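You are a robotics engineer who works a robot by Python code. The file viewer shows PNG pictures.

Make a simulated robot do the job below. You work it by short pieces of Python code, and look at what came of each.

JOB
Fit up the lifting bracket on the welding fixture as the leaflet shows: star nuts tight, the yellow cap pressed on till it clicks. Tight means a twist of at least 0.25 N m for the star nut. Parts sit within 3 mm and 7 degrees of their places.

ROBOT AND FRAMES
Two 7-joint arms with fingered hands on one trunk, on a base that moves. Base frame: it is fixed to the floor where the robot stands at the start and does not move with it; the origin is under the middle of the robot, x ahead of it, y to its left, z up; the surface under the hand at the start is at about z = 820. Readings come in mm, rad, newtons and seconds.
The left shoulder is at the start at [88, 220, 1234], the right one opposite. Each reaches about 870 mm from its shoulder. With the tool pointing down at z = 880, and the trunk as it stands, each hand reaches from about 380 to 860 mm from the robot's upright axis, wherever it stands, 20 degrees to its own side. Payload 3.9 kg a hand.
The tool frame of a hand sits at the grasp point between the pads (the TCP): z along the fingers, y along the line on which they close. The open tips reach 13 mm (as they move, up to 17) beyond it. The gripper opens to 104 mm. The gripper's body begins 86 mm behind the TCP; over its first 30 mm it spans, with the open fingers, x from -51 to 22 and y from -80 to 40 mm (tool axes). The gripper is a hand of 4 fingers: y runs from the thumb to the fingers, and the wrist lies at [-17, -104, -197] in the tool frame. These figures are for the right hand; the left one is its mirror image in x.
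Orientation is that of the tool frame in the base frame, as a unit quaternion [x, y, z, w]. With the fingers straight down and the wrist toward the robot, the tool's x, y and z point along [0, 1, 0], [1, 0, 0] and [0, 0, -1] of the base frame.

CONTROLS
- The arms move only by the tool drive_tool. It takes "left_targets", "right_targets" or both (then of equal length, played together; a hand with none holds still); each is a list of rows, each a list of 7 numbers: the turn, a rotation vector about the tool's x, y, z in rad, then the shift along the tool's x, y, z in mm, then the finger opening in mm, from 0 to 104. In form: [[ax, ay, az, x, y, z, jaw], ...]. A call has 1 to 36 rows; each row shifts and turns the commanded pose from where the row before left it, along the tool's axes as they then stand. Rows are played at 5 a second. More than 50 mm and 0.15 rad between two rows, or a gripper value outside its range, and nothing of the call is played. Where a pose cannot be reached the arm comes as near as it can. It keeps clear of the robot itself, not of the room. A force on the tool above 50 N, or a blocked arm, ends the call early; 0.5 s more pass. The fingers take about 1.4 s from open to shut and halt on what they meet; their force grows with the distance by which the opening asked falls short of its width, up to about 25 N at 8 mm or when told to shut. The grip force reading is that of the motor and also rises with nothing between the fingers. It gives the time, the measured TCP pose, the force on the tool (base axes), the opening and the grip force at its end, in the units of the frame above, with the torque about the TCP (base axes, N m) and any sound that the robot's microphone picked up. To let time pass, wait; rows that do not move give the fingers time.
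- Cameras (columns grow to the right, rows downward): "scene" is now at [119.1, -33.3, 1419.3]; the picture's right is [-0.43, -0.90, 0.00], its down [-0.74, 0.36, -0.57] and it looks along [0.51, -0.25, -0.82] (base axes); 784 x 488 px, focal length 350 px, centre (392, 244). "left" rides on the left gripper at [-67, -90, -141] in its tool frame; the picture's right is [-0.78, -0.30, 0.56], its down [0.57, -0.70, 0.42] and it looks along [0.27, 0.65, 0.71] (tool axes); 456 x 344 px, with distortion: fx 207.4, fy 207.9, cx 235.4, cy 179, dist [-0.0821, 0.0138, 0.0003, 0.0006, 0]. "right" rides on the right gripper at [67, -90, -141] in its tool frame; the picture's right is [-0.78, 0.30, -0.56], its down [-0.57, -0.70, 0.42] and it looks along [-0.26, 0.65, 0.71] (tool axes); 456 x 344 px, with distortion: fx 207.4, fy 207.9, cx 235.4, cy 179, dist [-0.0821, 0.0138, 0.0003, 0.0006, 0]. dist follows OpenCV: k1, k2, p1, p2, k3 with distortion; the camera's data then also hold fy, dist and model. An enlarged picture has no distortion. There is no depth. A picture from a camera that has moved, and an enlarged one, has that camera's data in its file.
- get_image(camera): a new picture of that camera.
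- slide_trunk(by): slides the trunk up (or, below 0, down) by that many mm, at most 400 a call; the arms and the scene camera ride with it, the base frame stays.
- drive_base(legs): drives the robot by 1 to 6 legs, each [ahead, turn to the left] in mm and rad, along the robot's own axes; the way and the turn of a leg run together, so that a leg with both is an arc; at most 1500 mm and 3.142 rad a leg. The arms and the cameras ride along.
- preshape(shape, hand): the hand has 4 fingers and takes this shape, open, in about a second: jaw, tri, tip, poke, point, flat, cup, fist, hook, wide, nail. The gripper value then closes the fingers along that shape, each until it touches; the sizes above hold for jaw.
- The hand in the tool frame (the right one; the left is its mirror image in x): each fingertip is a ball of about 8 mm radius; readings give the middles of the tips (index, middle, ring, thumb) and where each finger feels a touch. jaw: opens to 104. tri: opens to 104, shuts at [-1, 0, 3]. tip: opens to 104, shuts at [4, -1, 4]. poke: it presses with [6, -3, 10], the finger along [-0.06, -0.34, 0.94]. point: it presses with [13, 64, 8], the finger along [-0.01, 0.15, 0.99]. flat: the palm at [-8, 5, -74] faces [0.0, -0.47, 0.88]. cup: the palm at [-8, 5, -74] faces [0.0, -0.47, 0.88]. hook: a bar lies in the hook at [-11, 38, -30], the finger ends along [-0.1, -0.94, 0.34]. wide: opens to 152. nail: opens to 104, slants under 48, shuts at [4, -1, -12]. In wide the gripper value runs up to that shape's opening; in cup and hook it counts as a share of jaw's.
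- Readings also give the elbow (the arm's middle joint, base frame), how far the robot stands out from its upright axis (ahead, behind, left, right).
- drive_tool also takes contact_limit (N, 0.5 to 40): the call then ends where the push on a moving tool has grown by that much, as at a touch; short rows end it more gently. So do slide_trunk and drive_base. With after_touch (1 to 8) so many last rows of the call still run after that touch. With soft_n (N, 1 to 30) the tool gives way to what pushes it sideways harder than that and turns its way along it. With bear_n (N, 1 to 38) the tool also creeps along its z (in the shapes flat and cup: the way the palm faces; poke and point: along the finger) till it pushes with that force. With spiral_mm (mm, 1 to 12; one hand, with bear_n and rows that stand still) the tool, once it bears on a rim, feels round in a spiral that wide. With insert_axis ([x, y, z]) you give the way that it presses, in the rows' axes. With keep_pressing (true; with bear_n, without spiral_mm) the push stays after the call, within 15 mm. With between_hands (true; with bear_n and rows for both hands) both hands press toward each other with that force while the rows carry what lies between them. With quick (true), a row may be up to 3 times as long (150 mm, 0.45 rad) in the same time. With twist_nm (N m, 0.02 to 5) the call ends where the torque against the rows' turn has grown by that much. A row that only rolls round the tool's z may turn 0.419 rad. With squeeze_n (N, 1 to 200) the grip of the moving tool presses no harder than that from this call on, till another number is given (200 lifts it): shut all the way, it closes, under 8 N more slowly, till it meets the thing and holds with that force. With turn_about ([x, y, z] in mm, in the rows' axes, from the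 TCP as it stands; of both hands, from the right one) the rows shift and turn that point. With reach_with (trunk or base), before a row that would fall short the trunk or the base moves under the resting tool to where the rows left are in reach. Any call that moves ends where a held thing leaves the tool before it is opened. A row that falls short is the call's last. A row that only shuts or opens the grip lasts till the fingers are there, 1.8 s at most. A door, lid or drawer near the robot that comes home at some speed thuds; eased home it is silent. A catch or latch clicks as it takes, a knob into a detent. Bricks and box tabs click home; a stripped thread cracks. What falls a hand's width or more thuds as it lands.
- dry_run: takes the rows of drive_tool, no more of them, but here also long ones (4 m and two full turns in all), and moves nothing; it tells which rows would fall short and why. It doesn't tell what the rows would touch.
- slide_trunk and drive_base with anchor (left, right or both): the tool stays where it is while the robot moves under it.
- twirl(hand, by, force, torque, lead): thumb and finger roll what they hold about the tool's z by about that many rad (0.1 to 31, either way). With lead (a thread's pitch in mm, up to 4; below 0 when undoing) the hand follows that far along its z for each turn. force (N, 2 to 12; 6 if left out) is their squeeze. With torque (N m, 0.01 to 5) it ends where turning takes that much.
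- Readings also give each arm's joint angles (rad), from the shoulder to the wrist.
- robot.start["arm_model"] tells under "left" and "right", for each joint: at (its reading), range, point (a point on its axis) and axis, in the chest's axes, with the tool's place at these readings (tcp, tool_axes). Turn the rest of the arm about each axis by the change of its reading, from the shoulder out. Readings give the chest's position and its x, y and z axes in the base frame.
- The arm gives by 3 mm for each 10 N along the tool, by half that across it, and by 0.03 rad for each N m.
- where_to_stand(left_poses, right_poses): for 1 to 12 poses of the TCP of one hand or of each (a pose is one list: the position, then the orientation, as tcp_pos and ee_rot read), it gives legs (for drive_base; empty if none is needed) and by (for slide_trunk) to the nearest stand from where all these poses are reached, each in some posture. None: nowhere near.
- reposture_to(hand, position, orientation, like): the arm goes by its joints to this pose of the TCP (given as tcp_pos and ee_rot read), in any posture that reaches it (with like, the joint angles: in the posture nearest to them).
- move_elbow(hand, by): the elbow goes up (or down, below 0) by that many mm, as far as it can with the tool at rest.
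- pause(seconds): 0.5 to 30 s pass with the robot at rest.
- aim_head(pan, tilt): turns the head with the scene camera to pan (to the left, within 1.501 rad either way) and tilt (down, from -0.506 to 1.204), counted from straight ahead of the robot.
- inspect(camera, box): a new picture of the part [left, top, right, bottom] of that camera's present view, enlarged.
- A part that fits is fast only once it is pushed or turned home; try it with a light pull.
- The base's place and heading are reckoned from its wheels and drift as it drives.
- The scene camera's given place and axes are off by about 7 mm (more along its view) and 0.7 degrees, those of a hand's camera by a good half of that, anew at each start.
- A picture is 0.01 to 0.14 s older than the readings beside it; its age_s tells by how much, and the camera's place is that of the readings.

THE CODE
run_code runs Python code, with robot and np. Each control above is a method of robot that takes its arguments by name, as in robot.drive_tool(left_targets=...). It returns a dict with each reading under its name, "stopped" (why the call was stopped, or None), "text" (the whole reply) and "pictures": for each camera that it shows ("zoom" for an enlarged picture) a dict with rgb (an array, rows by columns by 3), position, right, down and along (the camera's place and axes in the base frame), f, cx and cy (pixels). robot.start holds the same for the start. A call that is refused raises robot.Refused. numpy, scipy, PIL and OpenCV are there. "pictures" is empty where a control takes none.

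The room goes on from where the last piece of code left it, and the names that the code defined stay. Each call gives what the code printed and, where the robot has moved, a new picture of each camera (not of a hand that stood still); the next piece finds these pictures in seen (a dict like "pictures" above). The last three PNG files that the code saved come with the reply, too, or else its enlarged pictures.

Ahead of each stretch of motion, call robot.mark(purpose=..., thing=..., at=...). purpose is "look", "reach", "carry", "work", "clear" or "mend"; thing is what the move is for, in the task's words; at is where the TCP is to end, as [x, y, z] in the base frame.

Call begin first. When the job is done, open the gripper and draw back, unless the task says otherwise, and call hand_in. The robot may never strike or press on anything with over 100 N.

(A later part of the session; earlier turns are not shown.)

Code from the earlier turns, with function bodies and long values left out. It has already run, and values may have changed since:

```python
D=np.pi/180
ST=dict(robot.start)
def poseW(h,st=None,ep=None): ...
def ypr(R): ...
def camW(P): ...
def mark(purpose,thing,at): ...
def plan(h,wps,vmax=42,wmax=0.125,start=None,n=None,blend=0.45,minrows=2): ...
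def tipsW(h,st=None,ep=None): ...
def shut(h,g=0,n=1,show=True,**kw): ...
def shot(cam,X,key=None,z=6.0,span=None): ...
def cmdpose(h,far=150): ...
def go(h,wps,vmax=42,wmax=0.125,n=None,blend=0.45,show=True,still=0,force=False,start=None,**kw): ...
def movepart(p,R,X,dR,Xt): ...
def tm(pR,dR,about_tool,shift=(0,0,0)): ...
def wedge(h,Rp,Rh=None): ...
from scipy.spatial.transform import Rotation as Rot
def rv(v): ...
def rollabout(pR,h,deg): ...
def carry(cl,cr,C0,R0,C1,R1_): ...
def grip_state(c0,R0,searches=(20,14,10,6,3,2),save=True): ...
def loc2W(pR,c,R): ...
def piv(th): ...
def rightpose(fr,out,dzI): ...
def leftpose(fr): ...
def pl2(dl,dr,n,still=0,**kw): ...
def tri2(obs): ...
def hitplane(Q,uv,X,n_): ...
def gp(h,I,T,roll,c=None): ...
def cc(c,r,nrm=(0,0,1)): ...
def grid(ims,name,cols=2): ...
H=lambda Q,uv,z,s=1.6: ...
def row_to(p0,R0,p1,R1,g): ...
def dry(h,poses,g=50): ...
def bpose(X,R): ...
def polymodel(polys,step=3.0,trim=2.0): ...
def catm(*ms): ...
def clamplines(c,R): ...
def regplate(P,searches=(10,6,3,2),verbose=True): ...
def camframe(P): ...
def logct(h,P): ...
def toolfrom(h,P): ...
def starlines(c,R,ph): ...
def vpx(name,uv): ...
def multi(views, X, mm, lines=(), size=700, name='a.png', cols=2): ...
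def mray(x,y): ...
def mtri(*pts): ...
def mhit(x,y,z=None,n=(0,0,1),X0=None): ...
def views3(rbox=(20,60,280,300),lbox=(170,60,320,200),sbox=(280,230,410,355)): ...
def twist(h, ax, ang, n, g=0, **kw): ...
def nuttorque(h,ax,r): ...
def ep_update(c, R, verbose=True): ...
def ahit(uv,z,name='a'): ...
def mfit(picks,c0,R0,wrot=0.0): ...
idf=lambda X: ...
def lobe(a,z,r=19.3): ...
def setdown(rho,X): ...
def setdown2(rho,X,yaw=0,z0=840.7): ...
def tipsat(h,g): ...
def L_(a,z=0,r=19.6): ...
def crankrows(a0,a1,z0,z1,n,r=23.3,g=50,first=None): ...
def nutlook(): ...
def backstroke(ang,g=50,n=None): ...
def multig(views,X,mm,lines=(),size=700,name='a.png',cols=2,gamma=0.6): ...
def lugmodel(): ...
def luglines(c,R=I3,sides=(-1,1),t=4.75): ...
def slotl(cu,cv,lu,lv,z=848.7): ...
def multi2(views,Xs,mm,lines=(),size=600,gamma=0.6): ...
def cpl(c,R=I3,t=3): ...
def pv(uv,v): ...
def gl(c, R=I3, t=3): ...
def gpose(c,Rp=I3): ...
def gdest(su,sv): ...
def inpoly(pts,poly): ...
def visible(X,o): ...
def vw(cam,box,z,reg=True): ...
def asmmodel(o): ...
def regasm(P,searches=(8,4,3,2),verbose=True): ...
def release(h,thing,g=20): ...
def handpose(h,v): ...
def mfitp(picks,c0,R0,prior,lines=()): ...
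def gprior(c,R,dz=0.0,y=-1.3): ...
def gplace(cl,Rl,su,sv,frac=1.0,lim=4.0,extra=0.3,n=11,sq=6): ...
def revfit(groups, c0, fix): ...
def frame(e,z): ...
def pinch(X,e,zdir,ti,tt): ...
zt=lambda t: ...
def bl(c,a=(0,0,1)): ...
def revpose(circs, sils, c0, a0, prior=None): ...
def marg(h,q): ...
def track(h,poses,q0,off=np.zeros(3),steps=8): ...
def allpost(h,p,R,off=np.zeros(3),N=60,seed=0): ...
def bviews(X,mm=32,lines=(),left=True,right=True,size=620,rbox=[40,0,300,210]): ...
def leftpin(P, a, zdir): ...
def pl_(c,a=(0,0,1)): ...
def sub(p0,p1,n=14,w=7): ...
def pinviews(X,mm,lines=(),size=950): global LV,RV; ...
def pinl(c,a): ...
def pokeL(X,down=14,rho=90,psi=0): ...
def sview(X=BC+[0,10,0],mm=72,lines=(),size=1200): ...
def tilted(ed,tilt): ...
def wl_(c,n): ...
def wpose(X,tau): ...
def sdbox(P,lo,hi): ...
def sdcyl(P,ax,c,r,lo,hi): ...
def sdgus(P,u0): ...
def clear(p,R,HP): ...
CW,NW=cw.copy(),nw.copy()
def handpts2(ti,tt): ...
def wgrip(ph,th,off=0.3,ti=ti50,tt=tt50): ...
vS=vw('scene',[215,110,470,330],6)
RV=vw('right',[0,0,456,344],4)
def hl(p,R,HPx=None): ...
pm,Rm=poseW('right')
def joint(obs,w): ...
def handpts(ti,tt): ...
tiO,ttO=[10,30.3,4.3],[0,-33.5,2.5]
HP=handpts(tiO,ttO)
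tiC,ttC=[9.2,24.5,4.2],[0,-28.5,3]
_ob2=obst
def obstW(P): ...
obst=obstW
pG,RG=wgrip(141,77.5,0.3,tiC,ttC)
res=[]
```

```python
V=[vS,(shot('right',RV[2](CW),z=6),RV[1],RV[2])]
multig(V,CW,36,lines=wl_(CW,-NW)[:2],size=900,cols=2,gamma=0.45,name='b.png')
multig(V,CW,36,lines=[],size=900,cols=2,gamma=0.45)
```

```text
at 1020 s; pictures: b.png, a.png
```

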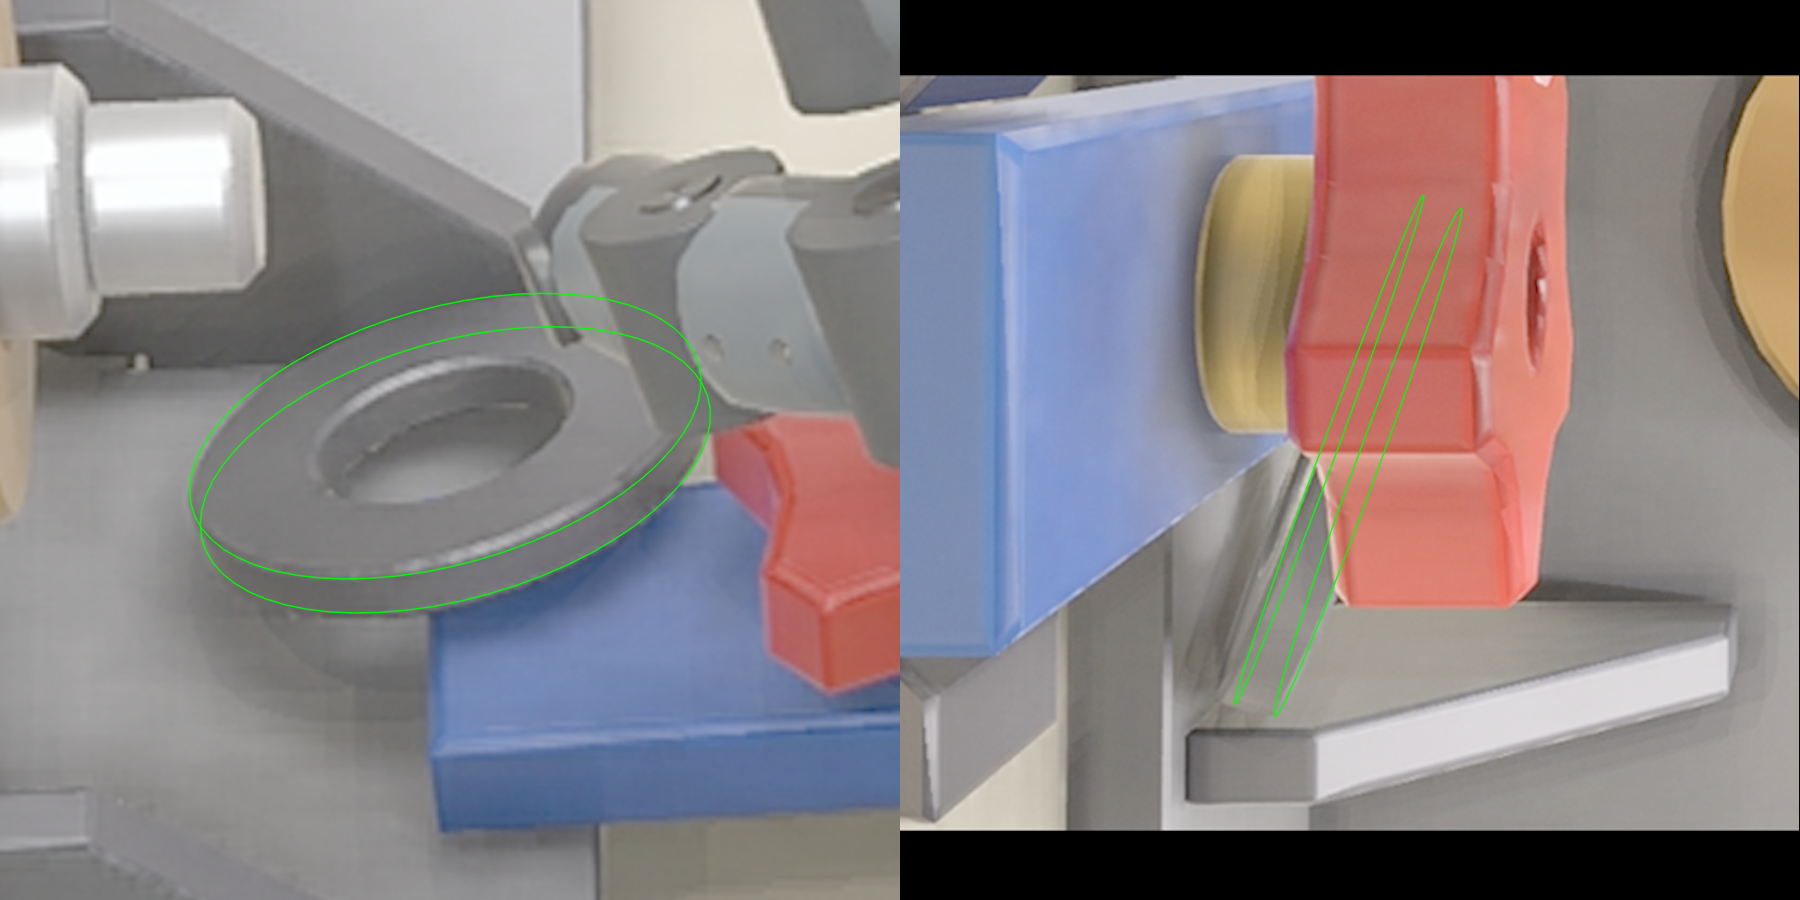

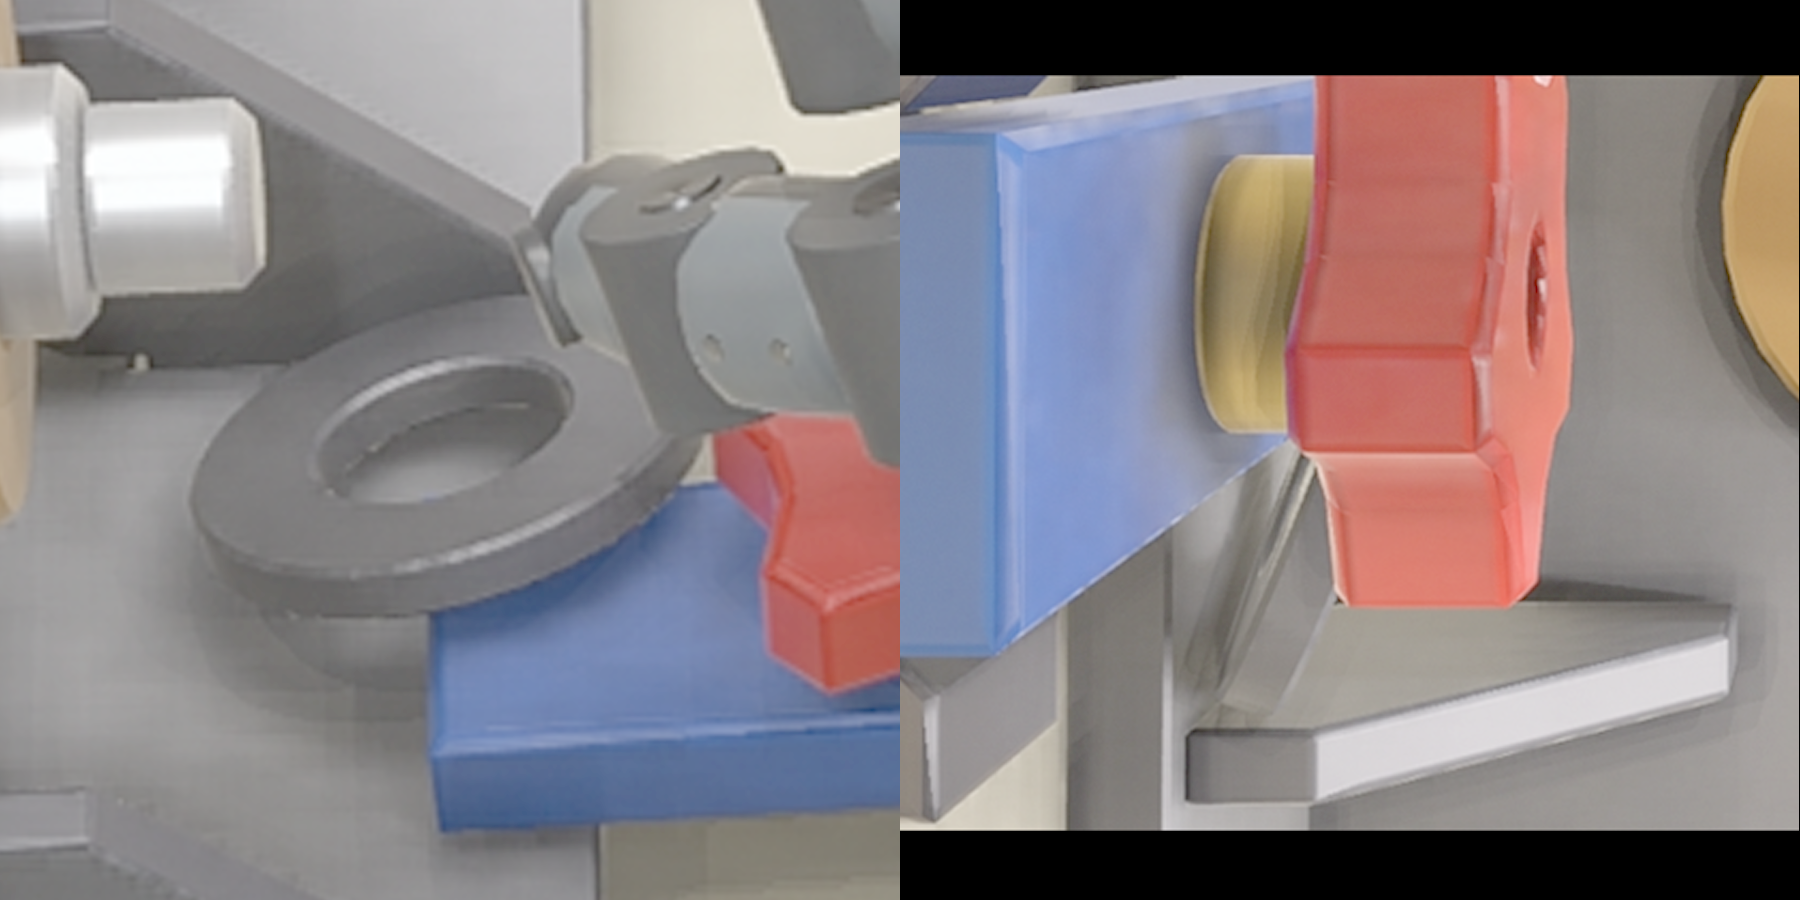

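```python
CW=CW+[0.55,0,-0.7]
pG,RG=wgrip(141,77.5,0.2,tiC,ttC)
KO=np.array([0,-0.7,0])
wps=[(pG+KO+[-3,-24,21],RG,48),(pG+KO+[-3,-10,6],RG,48),(pG+KO,RG,48)]
ps=plan('right',wps,vmax=6,start=cmdpose('right')); print([clear(p_-KO,R_,HP)[0] for p_,R_,_ in ps])
mark('mend','washer',pG)
r=go('right',wps,vmax=6,contact_limit=3,still=1)
tw=tipsW('right')[[0,3]]-KO; e=(tw[0]-tw[1])/np.linalg.norm(tw[0]-tw[1]); FW=np.array([e,np.cross(NW,e),NW]).T; print((tw-CW)@FW)
vS=vw('scene',[215,110,470,330],6); RV=vw('right',[0,0,456,344],4)
V=[vS,(shot('right',RV[2](CW),z=3),RV[1],RV[2])]
multig(V,CW,58,lines=wl_(CW,-NW)[:2],size=900,cols=2,gamma=0.5)
```

```text
[(19.6, 'stub', 'iN'), (18.7, 'stub', 'iN'), (17.2, 'nut', 'idx'), (14.5, 'nut', 'iD'), (11.9, 'nut', 'iD'), (10.6, 'nut', 'iD'), (9.6, 'washer', 'idx'), (6.4, 'washer', 'idx'), (4.0, 'washer', 'idx'), (2.9, 'washer', 'idx'), (2.2, 'stub', 'mP'), (1.4, 'stub', 'mP'), (1.9, 'nut', 'mD')]
t 1022.6 stopped: None
right W [ 16.61 -66.53 866.5 ] yaw/tilt [111.8  -51.3  -30.49] F [ 0.65 -0.29 -0.2 ] T [0.01 0.   0.01] gap 48.9 grip 0.1
   tips [[9.9, 31.1, 3.5], [-11.9, -3.6, -44.7], [-28.8, -6.7, -53.8], [-0.4, -33.4, 3.2]] q [0.754, 0.463, -0.756, 1.218, 2.15, -1.065, -2.412]
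   >> left_touch: [[-5.9, -4.4, 9.3], -, -, -]
   >> right joints allow a turn about the tool's z of: [2.443, -6.283]
   >> stops so far: 1, the hardest at 76 N
[[ 33.4    1.5    0.79]
 [-31.92   1.5   -0.43]]
n 370 inl 0.91 c [  1.36   0.24 847.06] ypr [ 0.15 -0.13  0.21]
n 158 inl 0.90 c [ -0.48  -3.99 849.33] ypr [-0.01  0.05  0.06]
at 1023 s; pictures: scene, right, a.png
```

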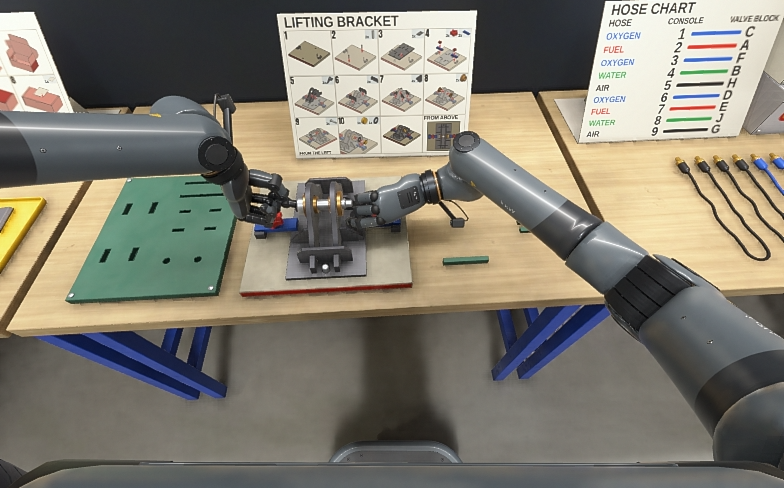

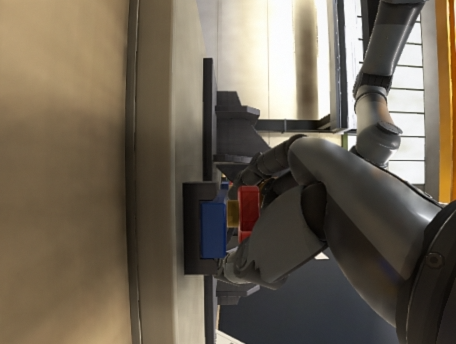

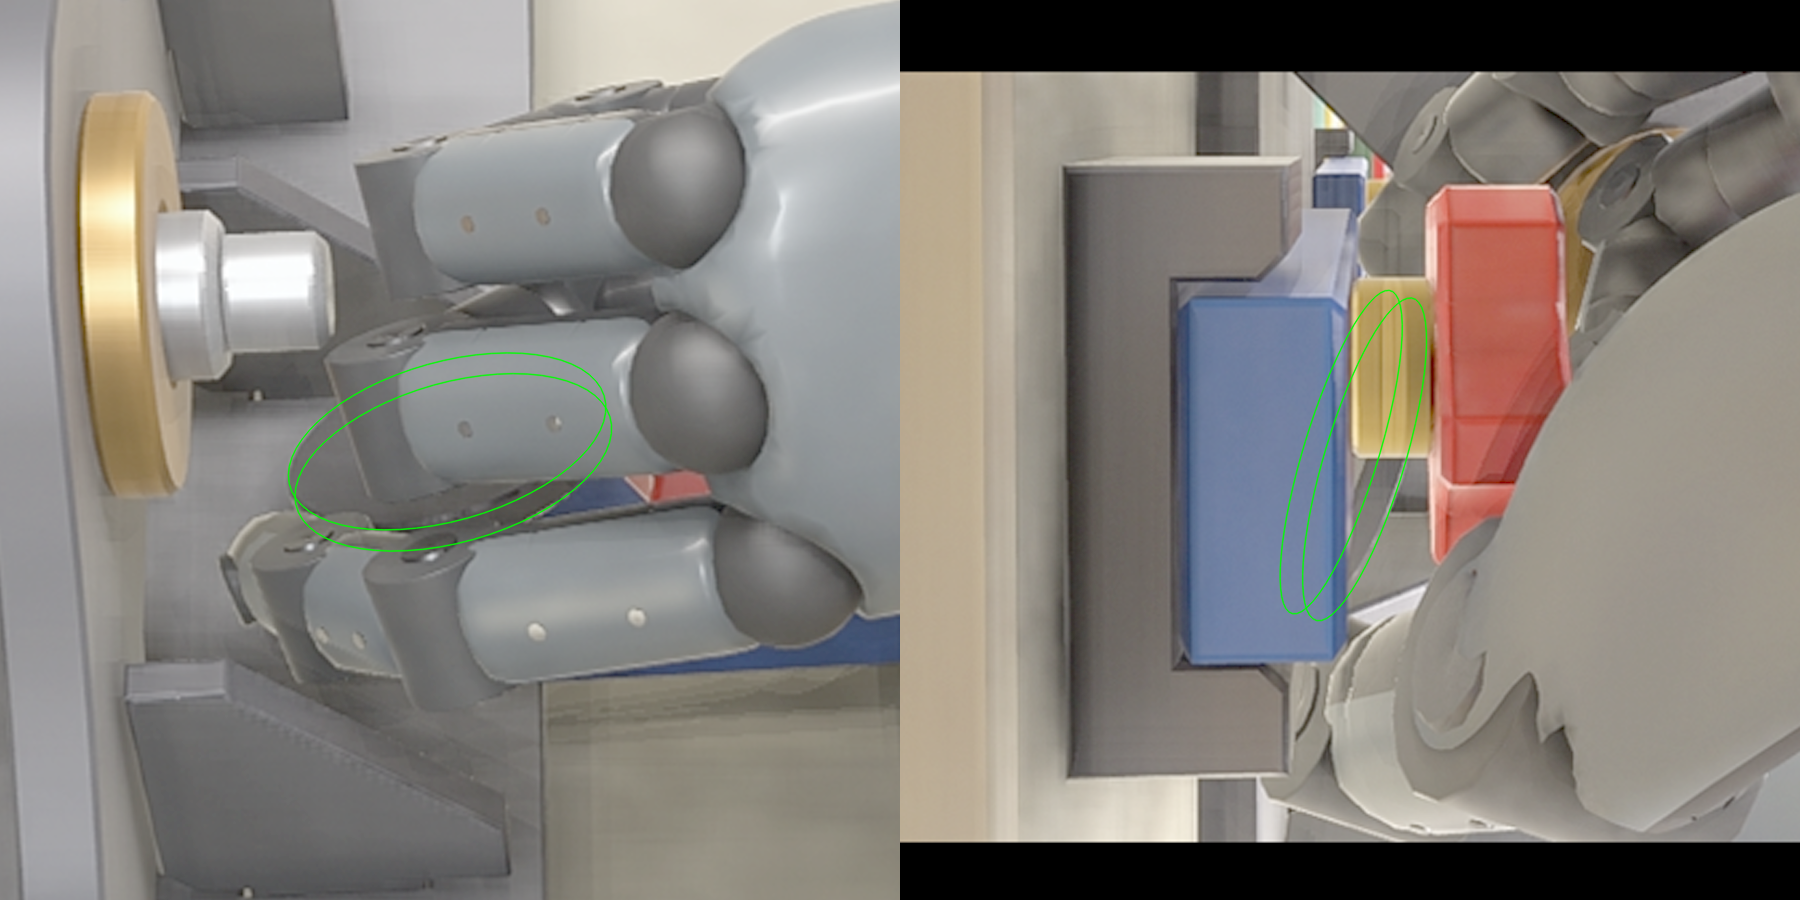

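```python
pm,Rm=poseW('right'); ti=np.array(ST['right_fingertips'][0])
pts=[ti+[1.6-9,5.3,-14.4],ti+[2-10,8.7,-39],np.array([-20.6,31.3,-29.6])]
multig([vS],CW+[0,5,15],45,lines=[cc(pm-KO+Rm@x,2.5,Rm[:,0]) for x in pts]+[cc(pm-KO+Rm@ti,8,mray(0,0)[1])],size=1200,cols=1,gamma=0.5)
print(cmdpose('right')[0],pG+KO)
```

```text
[ 17.18 -65.97 865.96] [ 17.18 -65.49 866.16]
at 1023 s; pictures: scene, a.png
```

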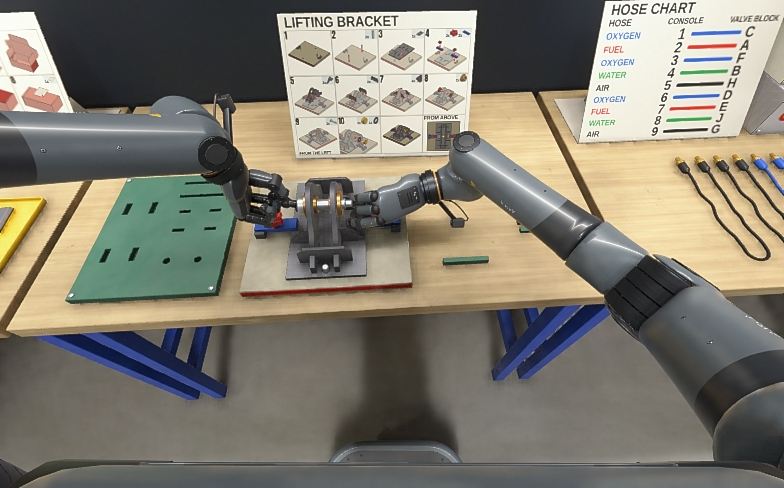

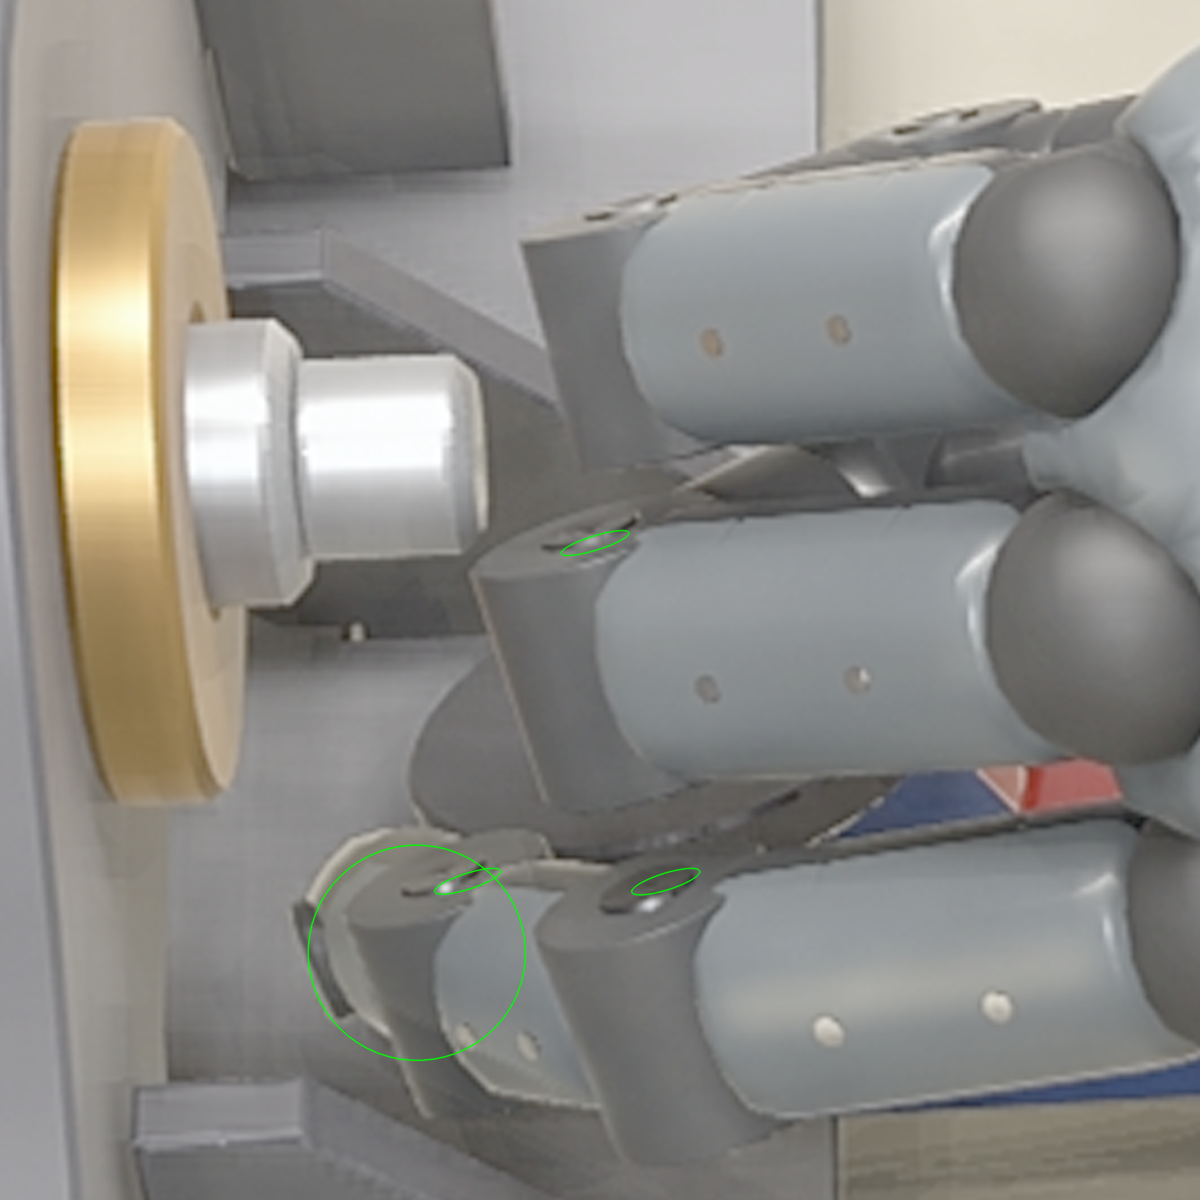

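```python
p,R=cmdpose('right')[:2]
r=go('right',[(p+[0.1,0.6,-0.8],R,48)],n=1,show=False)
r=shut('right',0,n=5,squeeze_n=9)
tw=tipsW('right')[[0,3]]-KO; print((tw-CW)@FW)
vS=vw('scene',[215,110,470,330],6)
V=[vS,(shot('right',RV[2](CW),z=3),RV[1],RV[2])]
multig(V,CW,45,lines=wl_(CW,-NW)[:2],size=800,cols=2,gamma=0.5)
```

```text
t 1025.1 stopped: None
right W [ 18.16 -64.97 864.9 ] yaw/tilt [111.88 -51.31 -30.33] F [ 0.21 -0.56  0.5 ] T [ 0.04  0.   -0.02] gap 31.8 grip 8.8
   tips [[8.8, 20.1, 4.3], [-11.5, -3.3, -53.5], [-29.8, -6.7, -62.0], [-0.3, -25.3, 2.3]] q [0.757, 0.452, -0.756, 1.203, 2.149, -1.066, -2.417]
   >> left_mean force: [0.21, 0.74, 0.18]
   >> left_touch: [[-5.5, -3.3, 9.9], -, -, -]
   >> right_mean force: [-0.28, -0.02, 0.13]
   >> right_touch: [[7.9, 17.5, 3.7], -, -, [0.1, -22.6, 2.8]]
   >> right joints allow a turn about the tool's z of: [2.443, -6.283]
   >> stops so far: 1, the hardest at 76 N
[[ 21.82  -1.79  -0.94]
 [-24.45  -0.38   0.43]]
n 374 inl 0.92 c [  1.4    0.26 847.01] ypr [ 0.17 -0.12  0.2 ]
at 1025 s; pictures: scene, right, a.png
```

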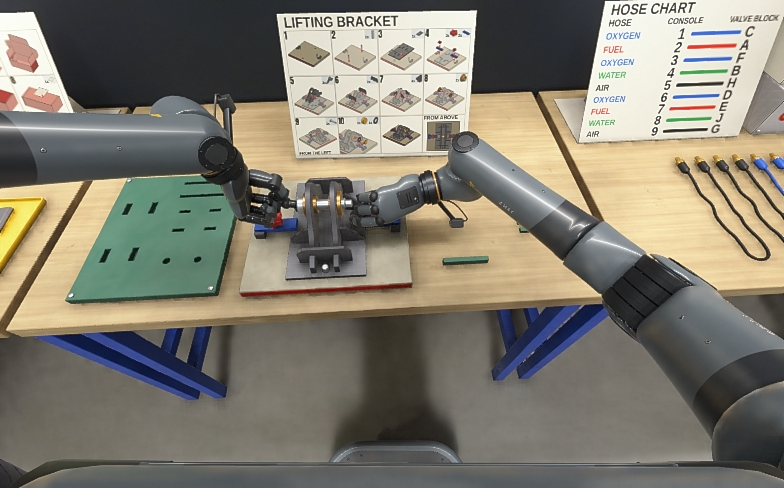

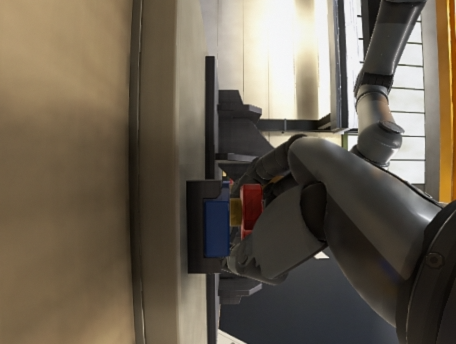

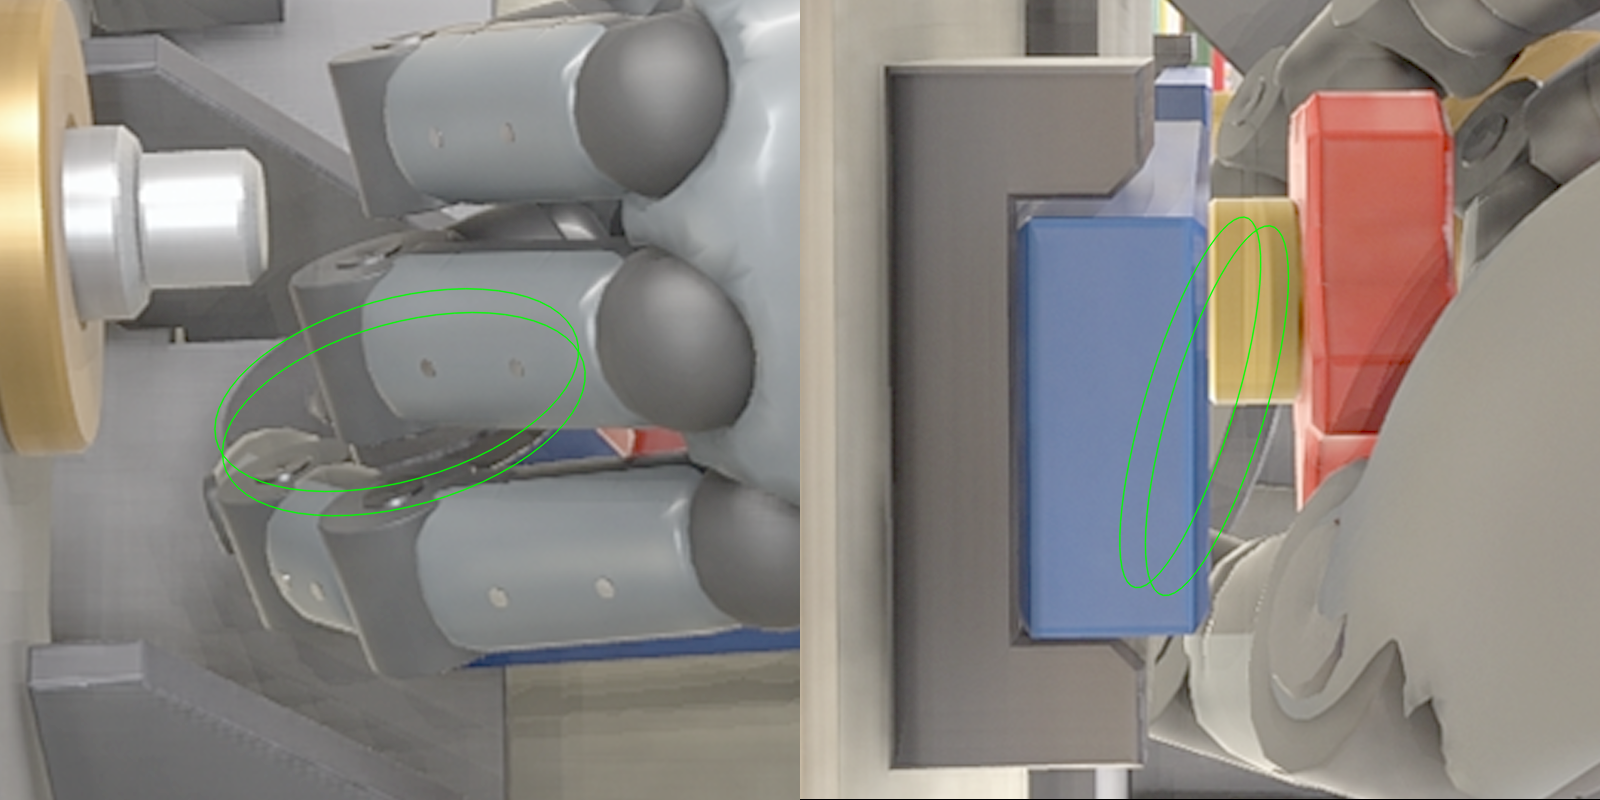

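```python
obst=_ob2
pm,Rm=poseW('right'); pt=pm-KO
tiH,ttH=np.array(ST['right_fingertips'])[[0,3]]
WIN=(Rm.T@(CW+[0.2,-0.5,0]-pt),Rm.T@(-NW)); print(WIN,(tiH+ttH)/2)
def withW(HP_):
    P,r_,nm=HP_; n=WIN[1]; b1=np.cross(n,[0,0,1.]); b1/=np.linalg.norm(b1); b2=np.cross(n,b1)
    Q=[WIN[0]+rr*(np.cos(t)*b1+np.sin(t)*b2) for t in np.arange(24)*np.pi/12 for rr in (19,13)]
    return np.r_[P,Q],np.r_[r_,[2]*len(Q)],nm+['W']*len(Q)
HPW=withW(handpts(tiH,ttH))
print(clear(pt,Rm,HPW)[:6])
res=[]
for az in range(180,400,15):
    for el in range(40,91,10):
        d=np.array([np.cos(az*D)*np.cos(el*D),np.sin(az*D)*np.cos(el*D),np.sin(el*D)])
        cs=[clear(pt+d*s,Rm,HPW)[0] for s in (4,7,10,14,18,24,30,40,50)]; res.append((min(cs)[0],sum(min(c_[0],5) for c_ in cs),az,el,[c_[0] for c_ in cs],min(cs)))
res.sort(key=lambda x:(-x[1]))
for x in res[:8]: print(x)
```

```text
(array([ 4.47, -1.76,  1.92]), array([ 0.96, -0.17,  0.22])) [ 4.25 -2.6   3.3 ]
[(-1.1, 'clamp', 'iD'), (-0.9, 'gF', 'thb'), (-0.7, 'nut', 'thb'), (0.3, 'plate', 'thb'), (2.0, 'stub', 'rP'), (7.2, 'fix', 'thb')]
(-1.4, 12.9, 285, 60, [-0.9, -1.1, -1.4, -1.2, -0.8, 3.3, 5.8, 10.0, 12.2], (-1.4, 'gF', 'W'))
(-1.2, 10.6, 285, 70, [-1.0, -1.2, -1.0, 0.1, 0.7, 2.7, 3.0, 3.0, 4.3], (-1.2, 'stub', 'mP'))
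(-2.2, 10.3, 300, 60, [-1.4, -1.9, -2.2, -2.1, -0.5, 3.4, 5.9, 9.3, 11.3], (-2.2, 'gF', 'W'))
(-1.1, 9.799999999999999, 270, 70, [-0.8, -1.1, -0.1, -0.2, -0.9, 1.4, 4.3, 3.0, 4.2], (-1.1, 'stub', 'mP'))
(-2.2, 9.2, 270, 60, [-0.6, -0.1, -0.4, -2.2, -1.1, 0.2, 3.4, 9.9, 12.7], (-2.2, 'nut', 'W'))
(-2.4, 8.7, 300, 50, [-1.7, -2.4, -2.1, -1.9, -1.0, 2.8, 6.6, 8.8, 15.3], (-2.4, 'gF', 'W'))
(-2.3, 7.6, 285, 50, [-1.1, -1.3, -1.6, -2.2, -2.3, 1.3, 4.8, 8.7, 12.5], (-2.3, 'nut', 'W'))
(-1.9, 5.7, 300, 70, [-1.2, -1.4, -1.9, -1.1, 0.8, 3.4, 1.5, 2.5, 3.1], (-1.9, 'gF', 'W'))
at 1025 s; pictures: none, as the robot has not moved
```

```python
def dist(p,R,HPx):
    P,r_,nm=HPx; O=obst(p+P@R.T); return np.min([d for d in O.values()],axis=0)-r_
d0=dist(pt,Rm,HPW)
Wc0=pt+Rm@WIN[0]
def pth(x):
    K=np.r_[np.zeros((1,6)),x.reshape(3,6),[[0,-32,52,0,0,0]]]; K[4,3:]=K[3,3:]; out=[]
    for i in range(4):
        for t in np.linspace(0,1,5)[1:]:
            k=(1-t)*K[i]+t*K[i+1]; dR=Rot.from_rotvec(k[3:]*D).as_matrix(); out.append(movepart(pt,Rm,Wc0,dR,Wc0+k[:3]))
    return out,K
def cost(x):
    ps,K=pth(x); c=0
    for j,(p_,R_) in enumerate(ps):
        d=dist(p_,R_,HPW); want=np.minimum(4,np.maximum(d0,0)+0.6*(j+1))
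        c+=np.sum(np.maximum(want-d,0)**2)
    return c+0.002*np.sum(np.diff(K,axis=0)**2)+0.01*np.sum(K[:,3:]**2)
from scipy.optimize import minimize
x0=np.array([[-1,-2,6,0,0,0],[0,-6,15,0,0,0],[2,-15,30,0,0,0]],float).ravel()
s=minimize(cost,x0,method='L-BFGS-B',options={'maxiter':40,'eps':0.05}); ps,K=pth(s.x); print(s.fun,K)
print([clear(p_,R_,HPW)[0] for p_,R_ in ps])
```

```text
17.25168534228748 [[  0.     0.     0.     0.     0.     0.  ]
 [ -5.7    0.55  31.6   11.74 -14.31  15.73]
 [ -2.39  -7.75  30.45   1.72  -2.31   2.22]
 [  0.79 -17.49  36.32   0.12  -0.19   0.31]
 [  0.   -32.    52.     0.12  -0.19   0.31]]
[(0.3, 'gF', 'tN'), (1.4, 'nut', 'thb'), (4.3, 'nut', 'W'), (3.9, 'tab', 'cam'), (6.5, 'stub', 'idx'), (6.0, 'stub', 'idx'), (5.5, 'stub', 'idx'), (4.2, 'stub', 'iD'), (4.2, 'stub', 'iD'), (5.2, 'stub', 'idx'), (5.9, 'stub', 'idx'), (7.1, 'stub', 'idx'), (9.3, 'stub', 'idx'), (12.3, 'stub', 'iN'), (15.5, 'stub', 'iN'), (19.1, 'stub', 'iN')]
at 1025 s; pictures: none, as the robot has not moved
```

```python
camk=np.array([x=='cam' for x in HPW[2]])
def cost(x):
    ps,K=pth(x); c=0
    for j,(p_,R_) in enumerate(ps):
        d=dist(p_,R_,HPW); s_=np.linalg.norm(p_-pt); want=np.minimum(3.5,np.maximum(d0,0)+0.2*s_); want[camk]=9
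        c+=np.sum(np.maximum(want-d,0)**2)
    return c+0.002*np.sum(np.diff(K,axis=0)**2)+0.005*np.sum(K[:,3:]**2)
x0=np.array([[-1.5,0,8,3,-3,4],[-3,-3,19,6,-7,8],[-2,-12,33,4,-4,5]],float).ravel()
bnd=[(-10,10),(-10,10),(4,10)]+[(-8,8)]*3+[(-12,12),(-20,10),(14,22)]+[(-12,12)]*3+[(-15,15),(-30,5),(28,38)]+[(-12,12)]*3
s=minimize(cost,x0,method='L-BFGS-B',bounds=bnd,options={'maxiter':60,'eps':0.05}); ps,K=pth(s.x); print(s.fun,K)
print([clear(p_,R_,HPW)[0] for p_,R_ in ps])
```

```text
53.856941038965395 [[  0.     0.     0.     0.     0.     0.  ]
 [ -1.43  -1.29   6.75   2.38  -4.43   4.46]
 [ -3.46   1.91  22.     3.39   0.15  12.  ]
 [ -1.72 -13.48  34.87   0.31   0.13   1.78]
 [  0.   -32.    52.     0.31   0.13   1.78]]
[(-1.0, 'gF', 'thb'), (-1.1, 'gF', 'thb'), (-0.4, 'gF', 'tN'), (0.4, 'gF', 'W'), (1.4, 'gF', 'W'), (2.5, 'nut', 'thb'), (3.4, 'gF', 'W'), (4.6, 'gF', 'W'), (5.4, 'nut', 'tI'), (5.5, 'stub', 'iD'), (4.7, 'stub', 'iD'), (4.8, 'stub', 'idx'), (6.9, 'stub', 'idx'), (10.7, 'stub', 'iN'), (14.9, 'stub', 'iN'), (19.5, 'stub', 'iN')]
at 1025 s; pictures: none, as the robot has not moved
```

```python
pc,Rc=cmdpose('right')[:2]; Wc=pc+Rc@WIN[0]
wps=[movepart(pc,Rc,Wc,Rot.from_rotvec(k[3:]*D).as_matrix(),Wc+k[:3])+(0,) for k in K[1:]]
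mark('mend','washer',wps[-1][0])
r=go('right',wps,vmax=6,wmax=0.06,contact_limit=4,squeeze_n=6.5)
pm,Rm=poseW('right'); c=pm+Rm@WIN[0]; n_=Rm@WIN[1]
V=[(shot('scene',c,z=6),idf,idf),(shot('right',c,z=4),idf,idf),(shot('left',c,z=4),idf,idf)]
multig(V,c,42,lines=wl_(c,n_),size=640,cols=3,gamma=0.5)
```

```text
t 1026.8 stopped: stopped in row 6 (right hand): the held thing left the tool; the commanded pose is now the measured one
right W [ 14.8  -64.33 882.3 ] yaw/tilt [117.89 -55.19 -33.14] F [-0.04 -0.45 -0.3 ] T [-0.    0.01  0.02] gap 20.3 grip 6.1
   tips [[9.1, 9.3, 2.5], [-10.6, -2.4, -56.9], [-30.1, -4.6, -65.1], [0.2, -14.7, 0.6]] q [0.827, 0.4, -0.724, 1.049, 2.213, -1.265, -2.56]
   >> right joints allow a turn about the tool's z of: [2.443, -1.222]
   >> stops so far: 1, the hardest at 76 N
   >> stopped in row 6 (right hand): the held thing left the tool; the commanded pose is now the measured one
at 1028 s; pictures: scene, right, a.png
```

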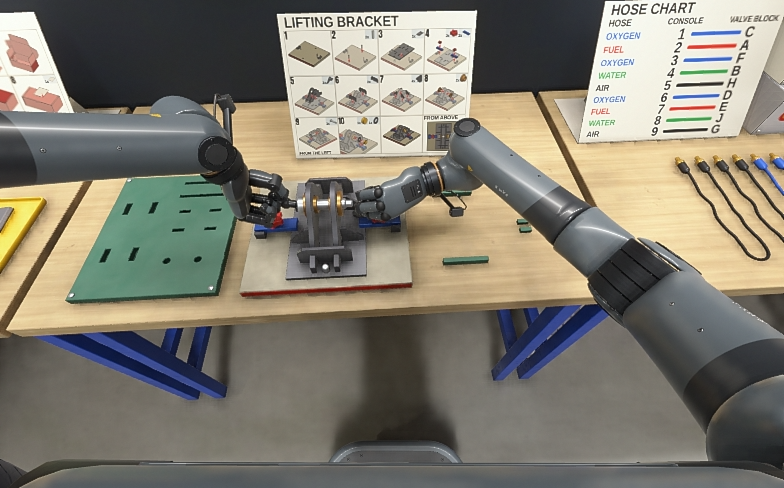

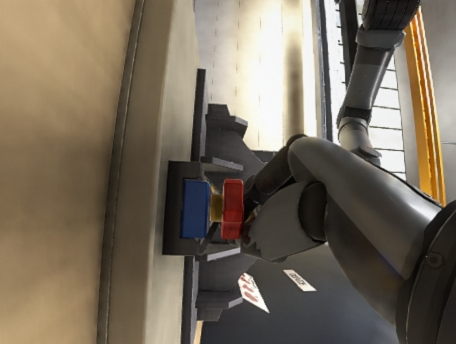

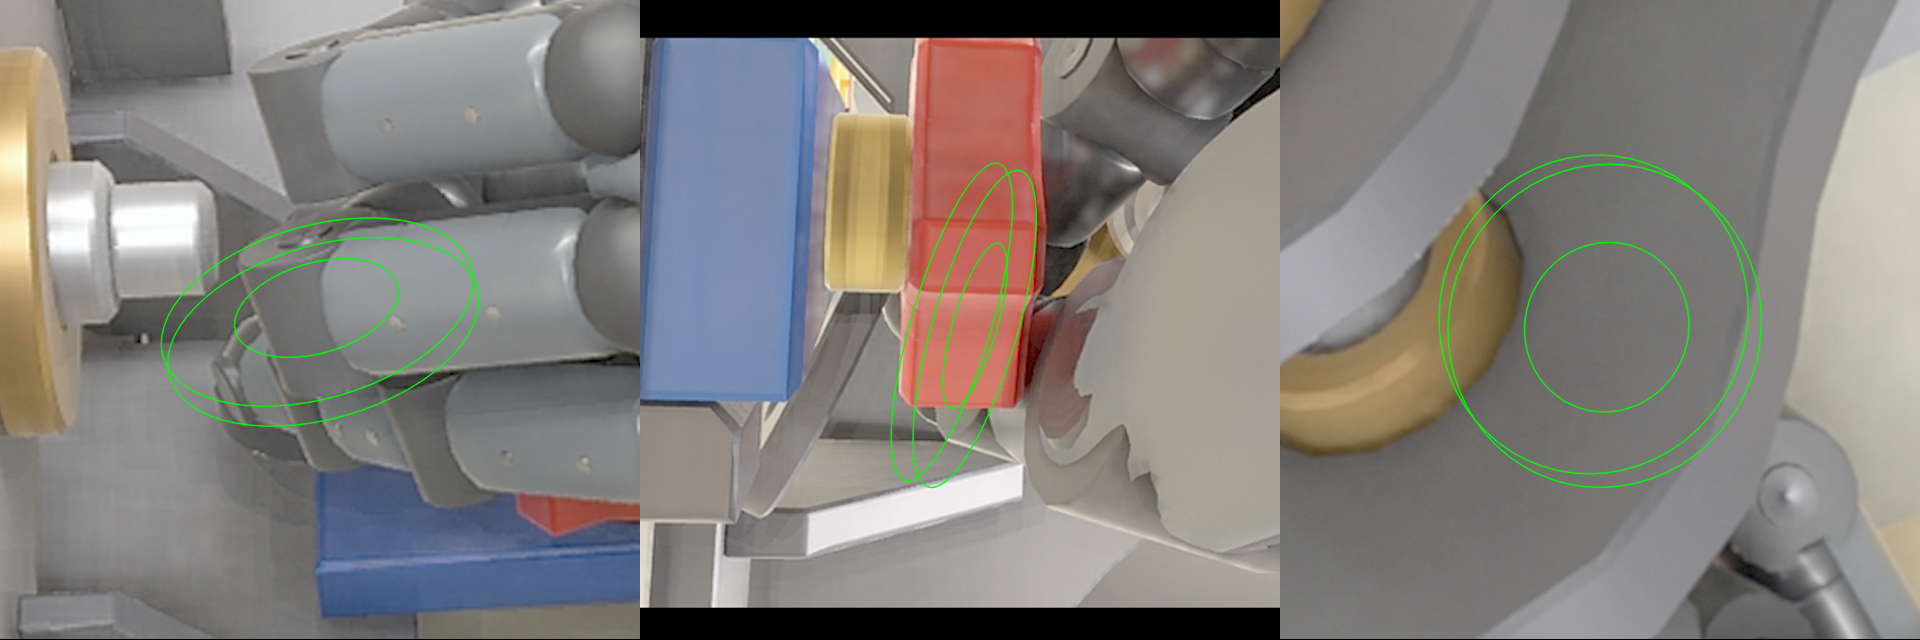

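```python
vS=vw('scene',[215,110,470,330],6); RV=vw('right',[0,0,456,344],4)
V=[vS,(shot('right',RV[2](CW),z=5),RV[1],RV[2])]
multig(V,CW,40,lines=wl_(CW,-NW)[:2],size=900,cols=2,gamma=0.45,name='b.png')
multig(V,CW,40,lines=[],size=900,cols=2,gamma=0.45)
print(r['text'][-600:])
```

```text
n 372 inl 0.93 c [  1.58   0.08 846.97] ypr [ 0.2  -0.12  0.25]
n 168 inl 0.88 c [  0.7   -0.41 849.24] ypr [0.04 0.19 0.68]
.6]]
right_joint angles: [0.827, 0.4, -0.724, 1.049, 2.213, -1.265, -2.56]
right_elbow: [84.5, -508.5, 1053.4]
right joints allow a turn about the tool's z of: [2.443, -1.222]
trunk travel left (down, up): [-671.0, 269.0]
robot x, y, heading: [-91.6, -123.4, -0.427]
stands out: [661.0, 235.0, 533.0, 364.0]
chest position: [-88.0, -121.3, 1217.2]
chest axes: [[0.9109, -0.4126, 0.0], [0.4126, 0.9109, 0.0], [-0.0001, 0.0, 1.0]]
head pan, tilt: [0.002, 0.965]
stops so far: 1, the hardest at 76 N
stopped in row 6 (right hand): the held thing left the tool; the commanded pose is now the measured one
at 1028 s; pictures: b.png, a.png
```

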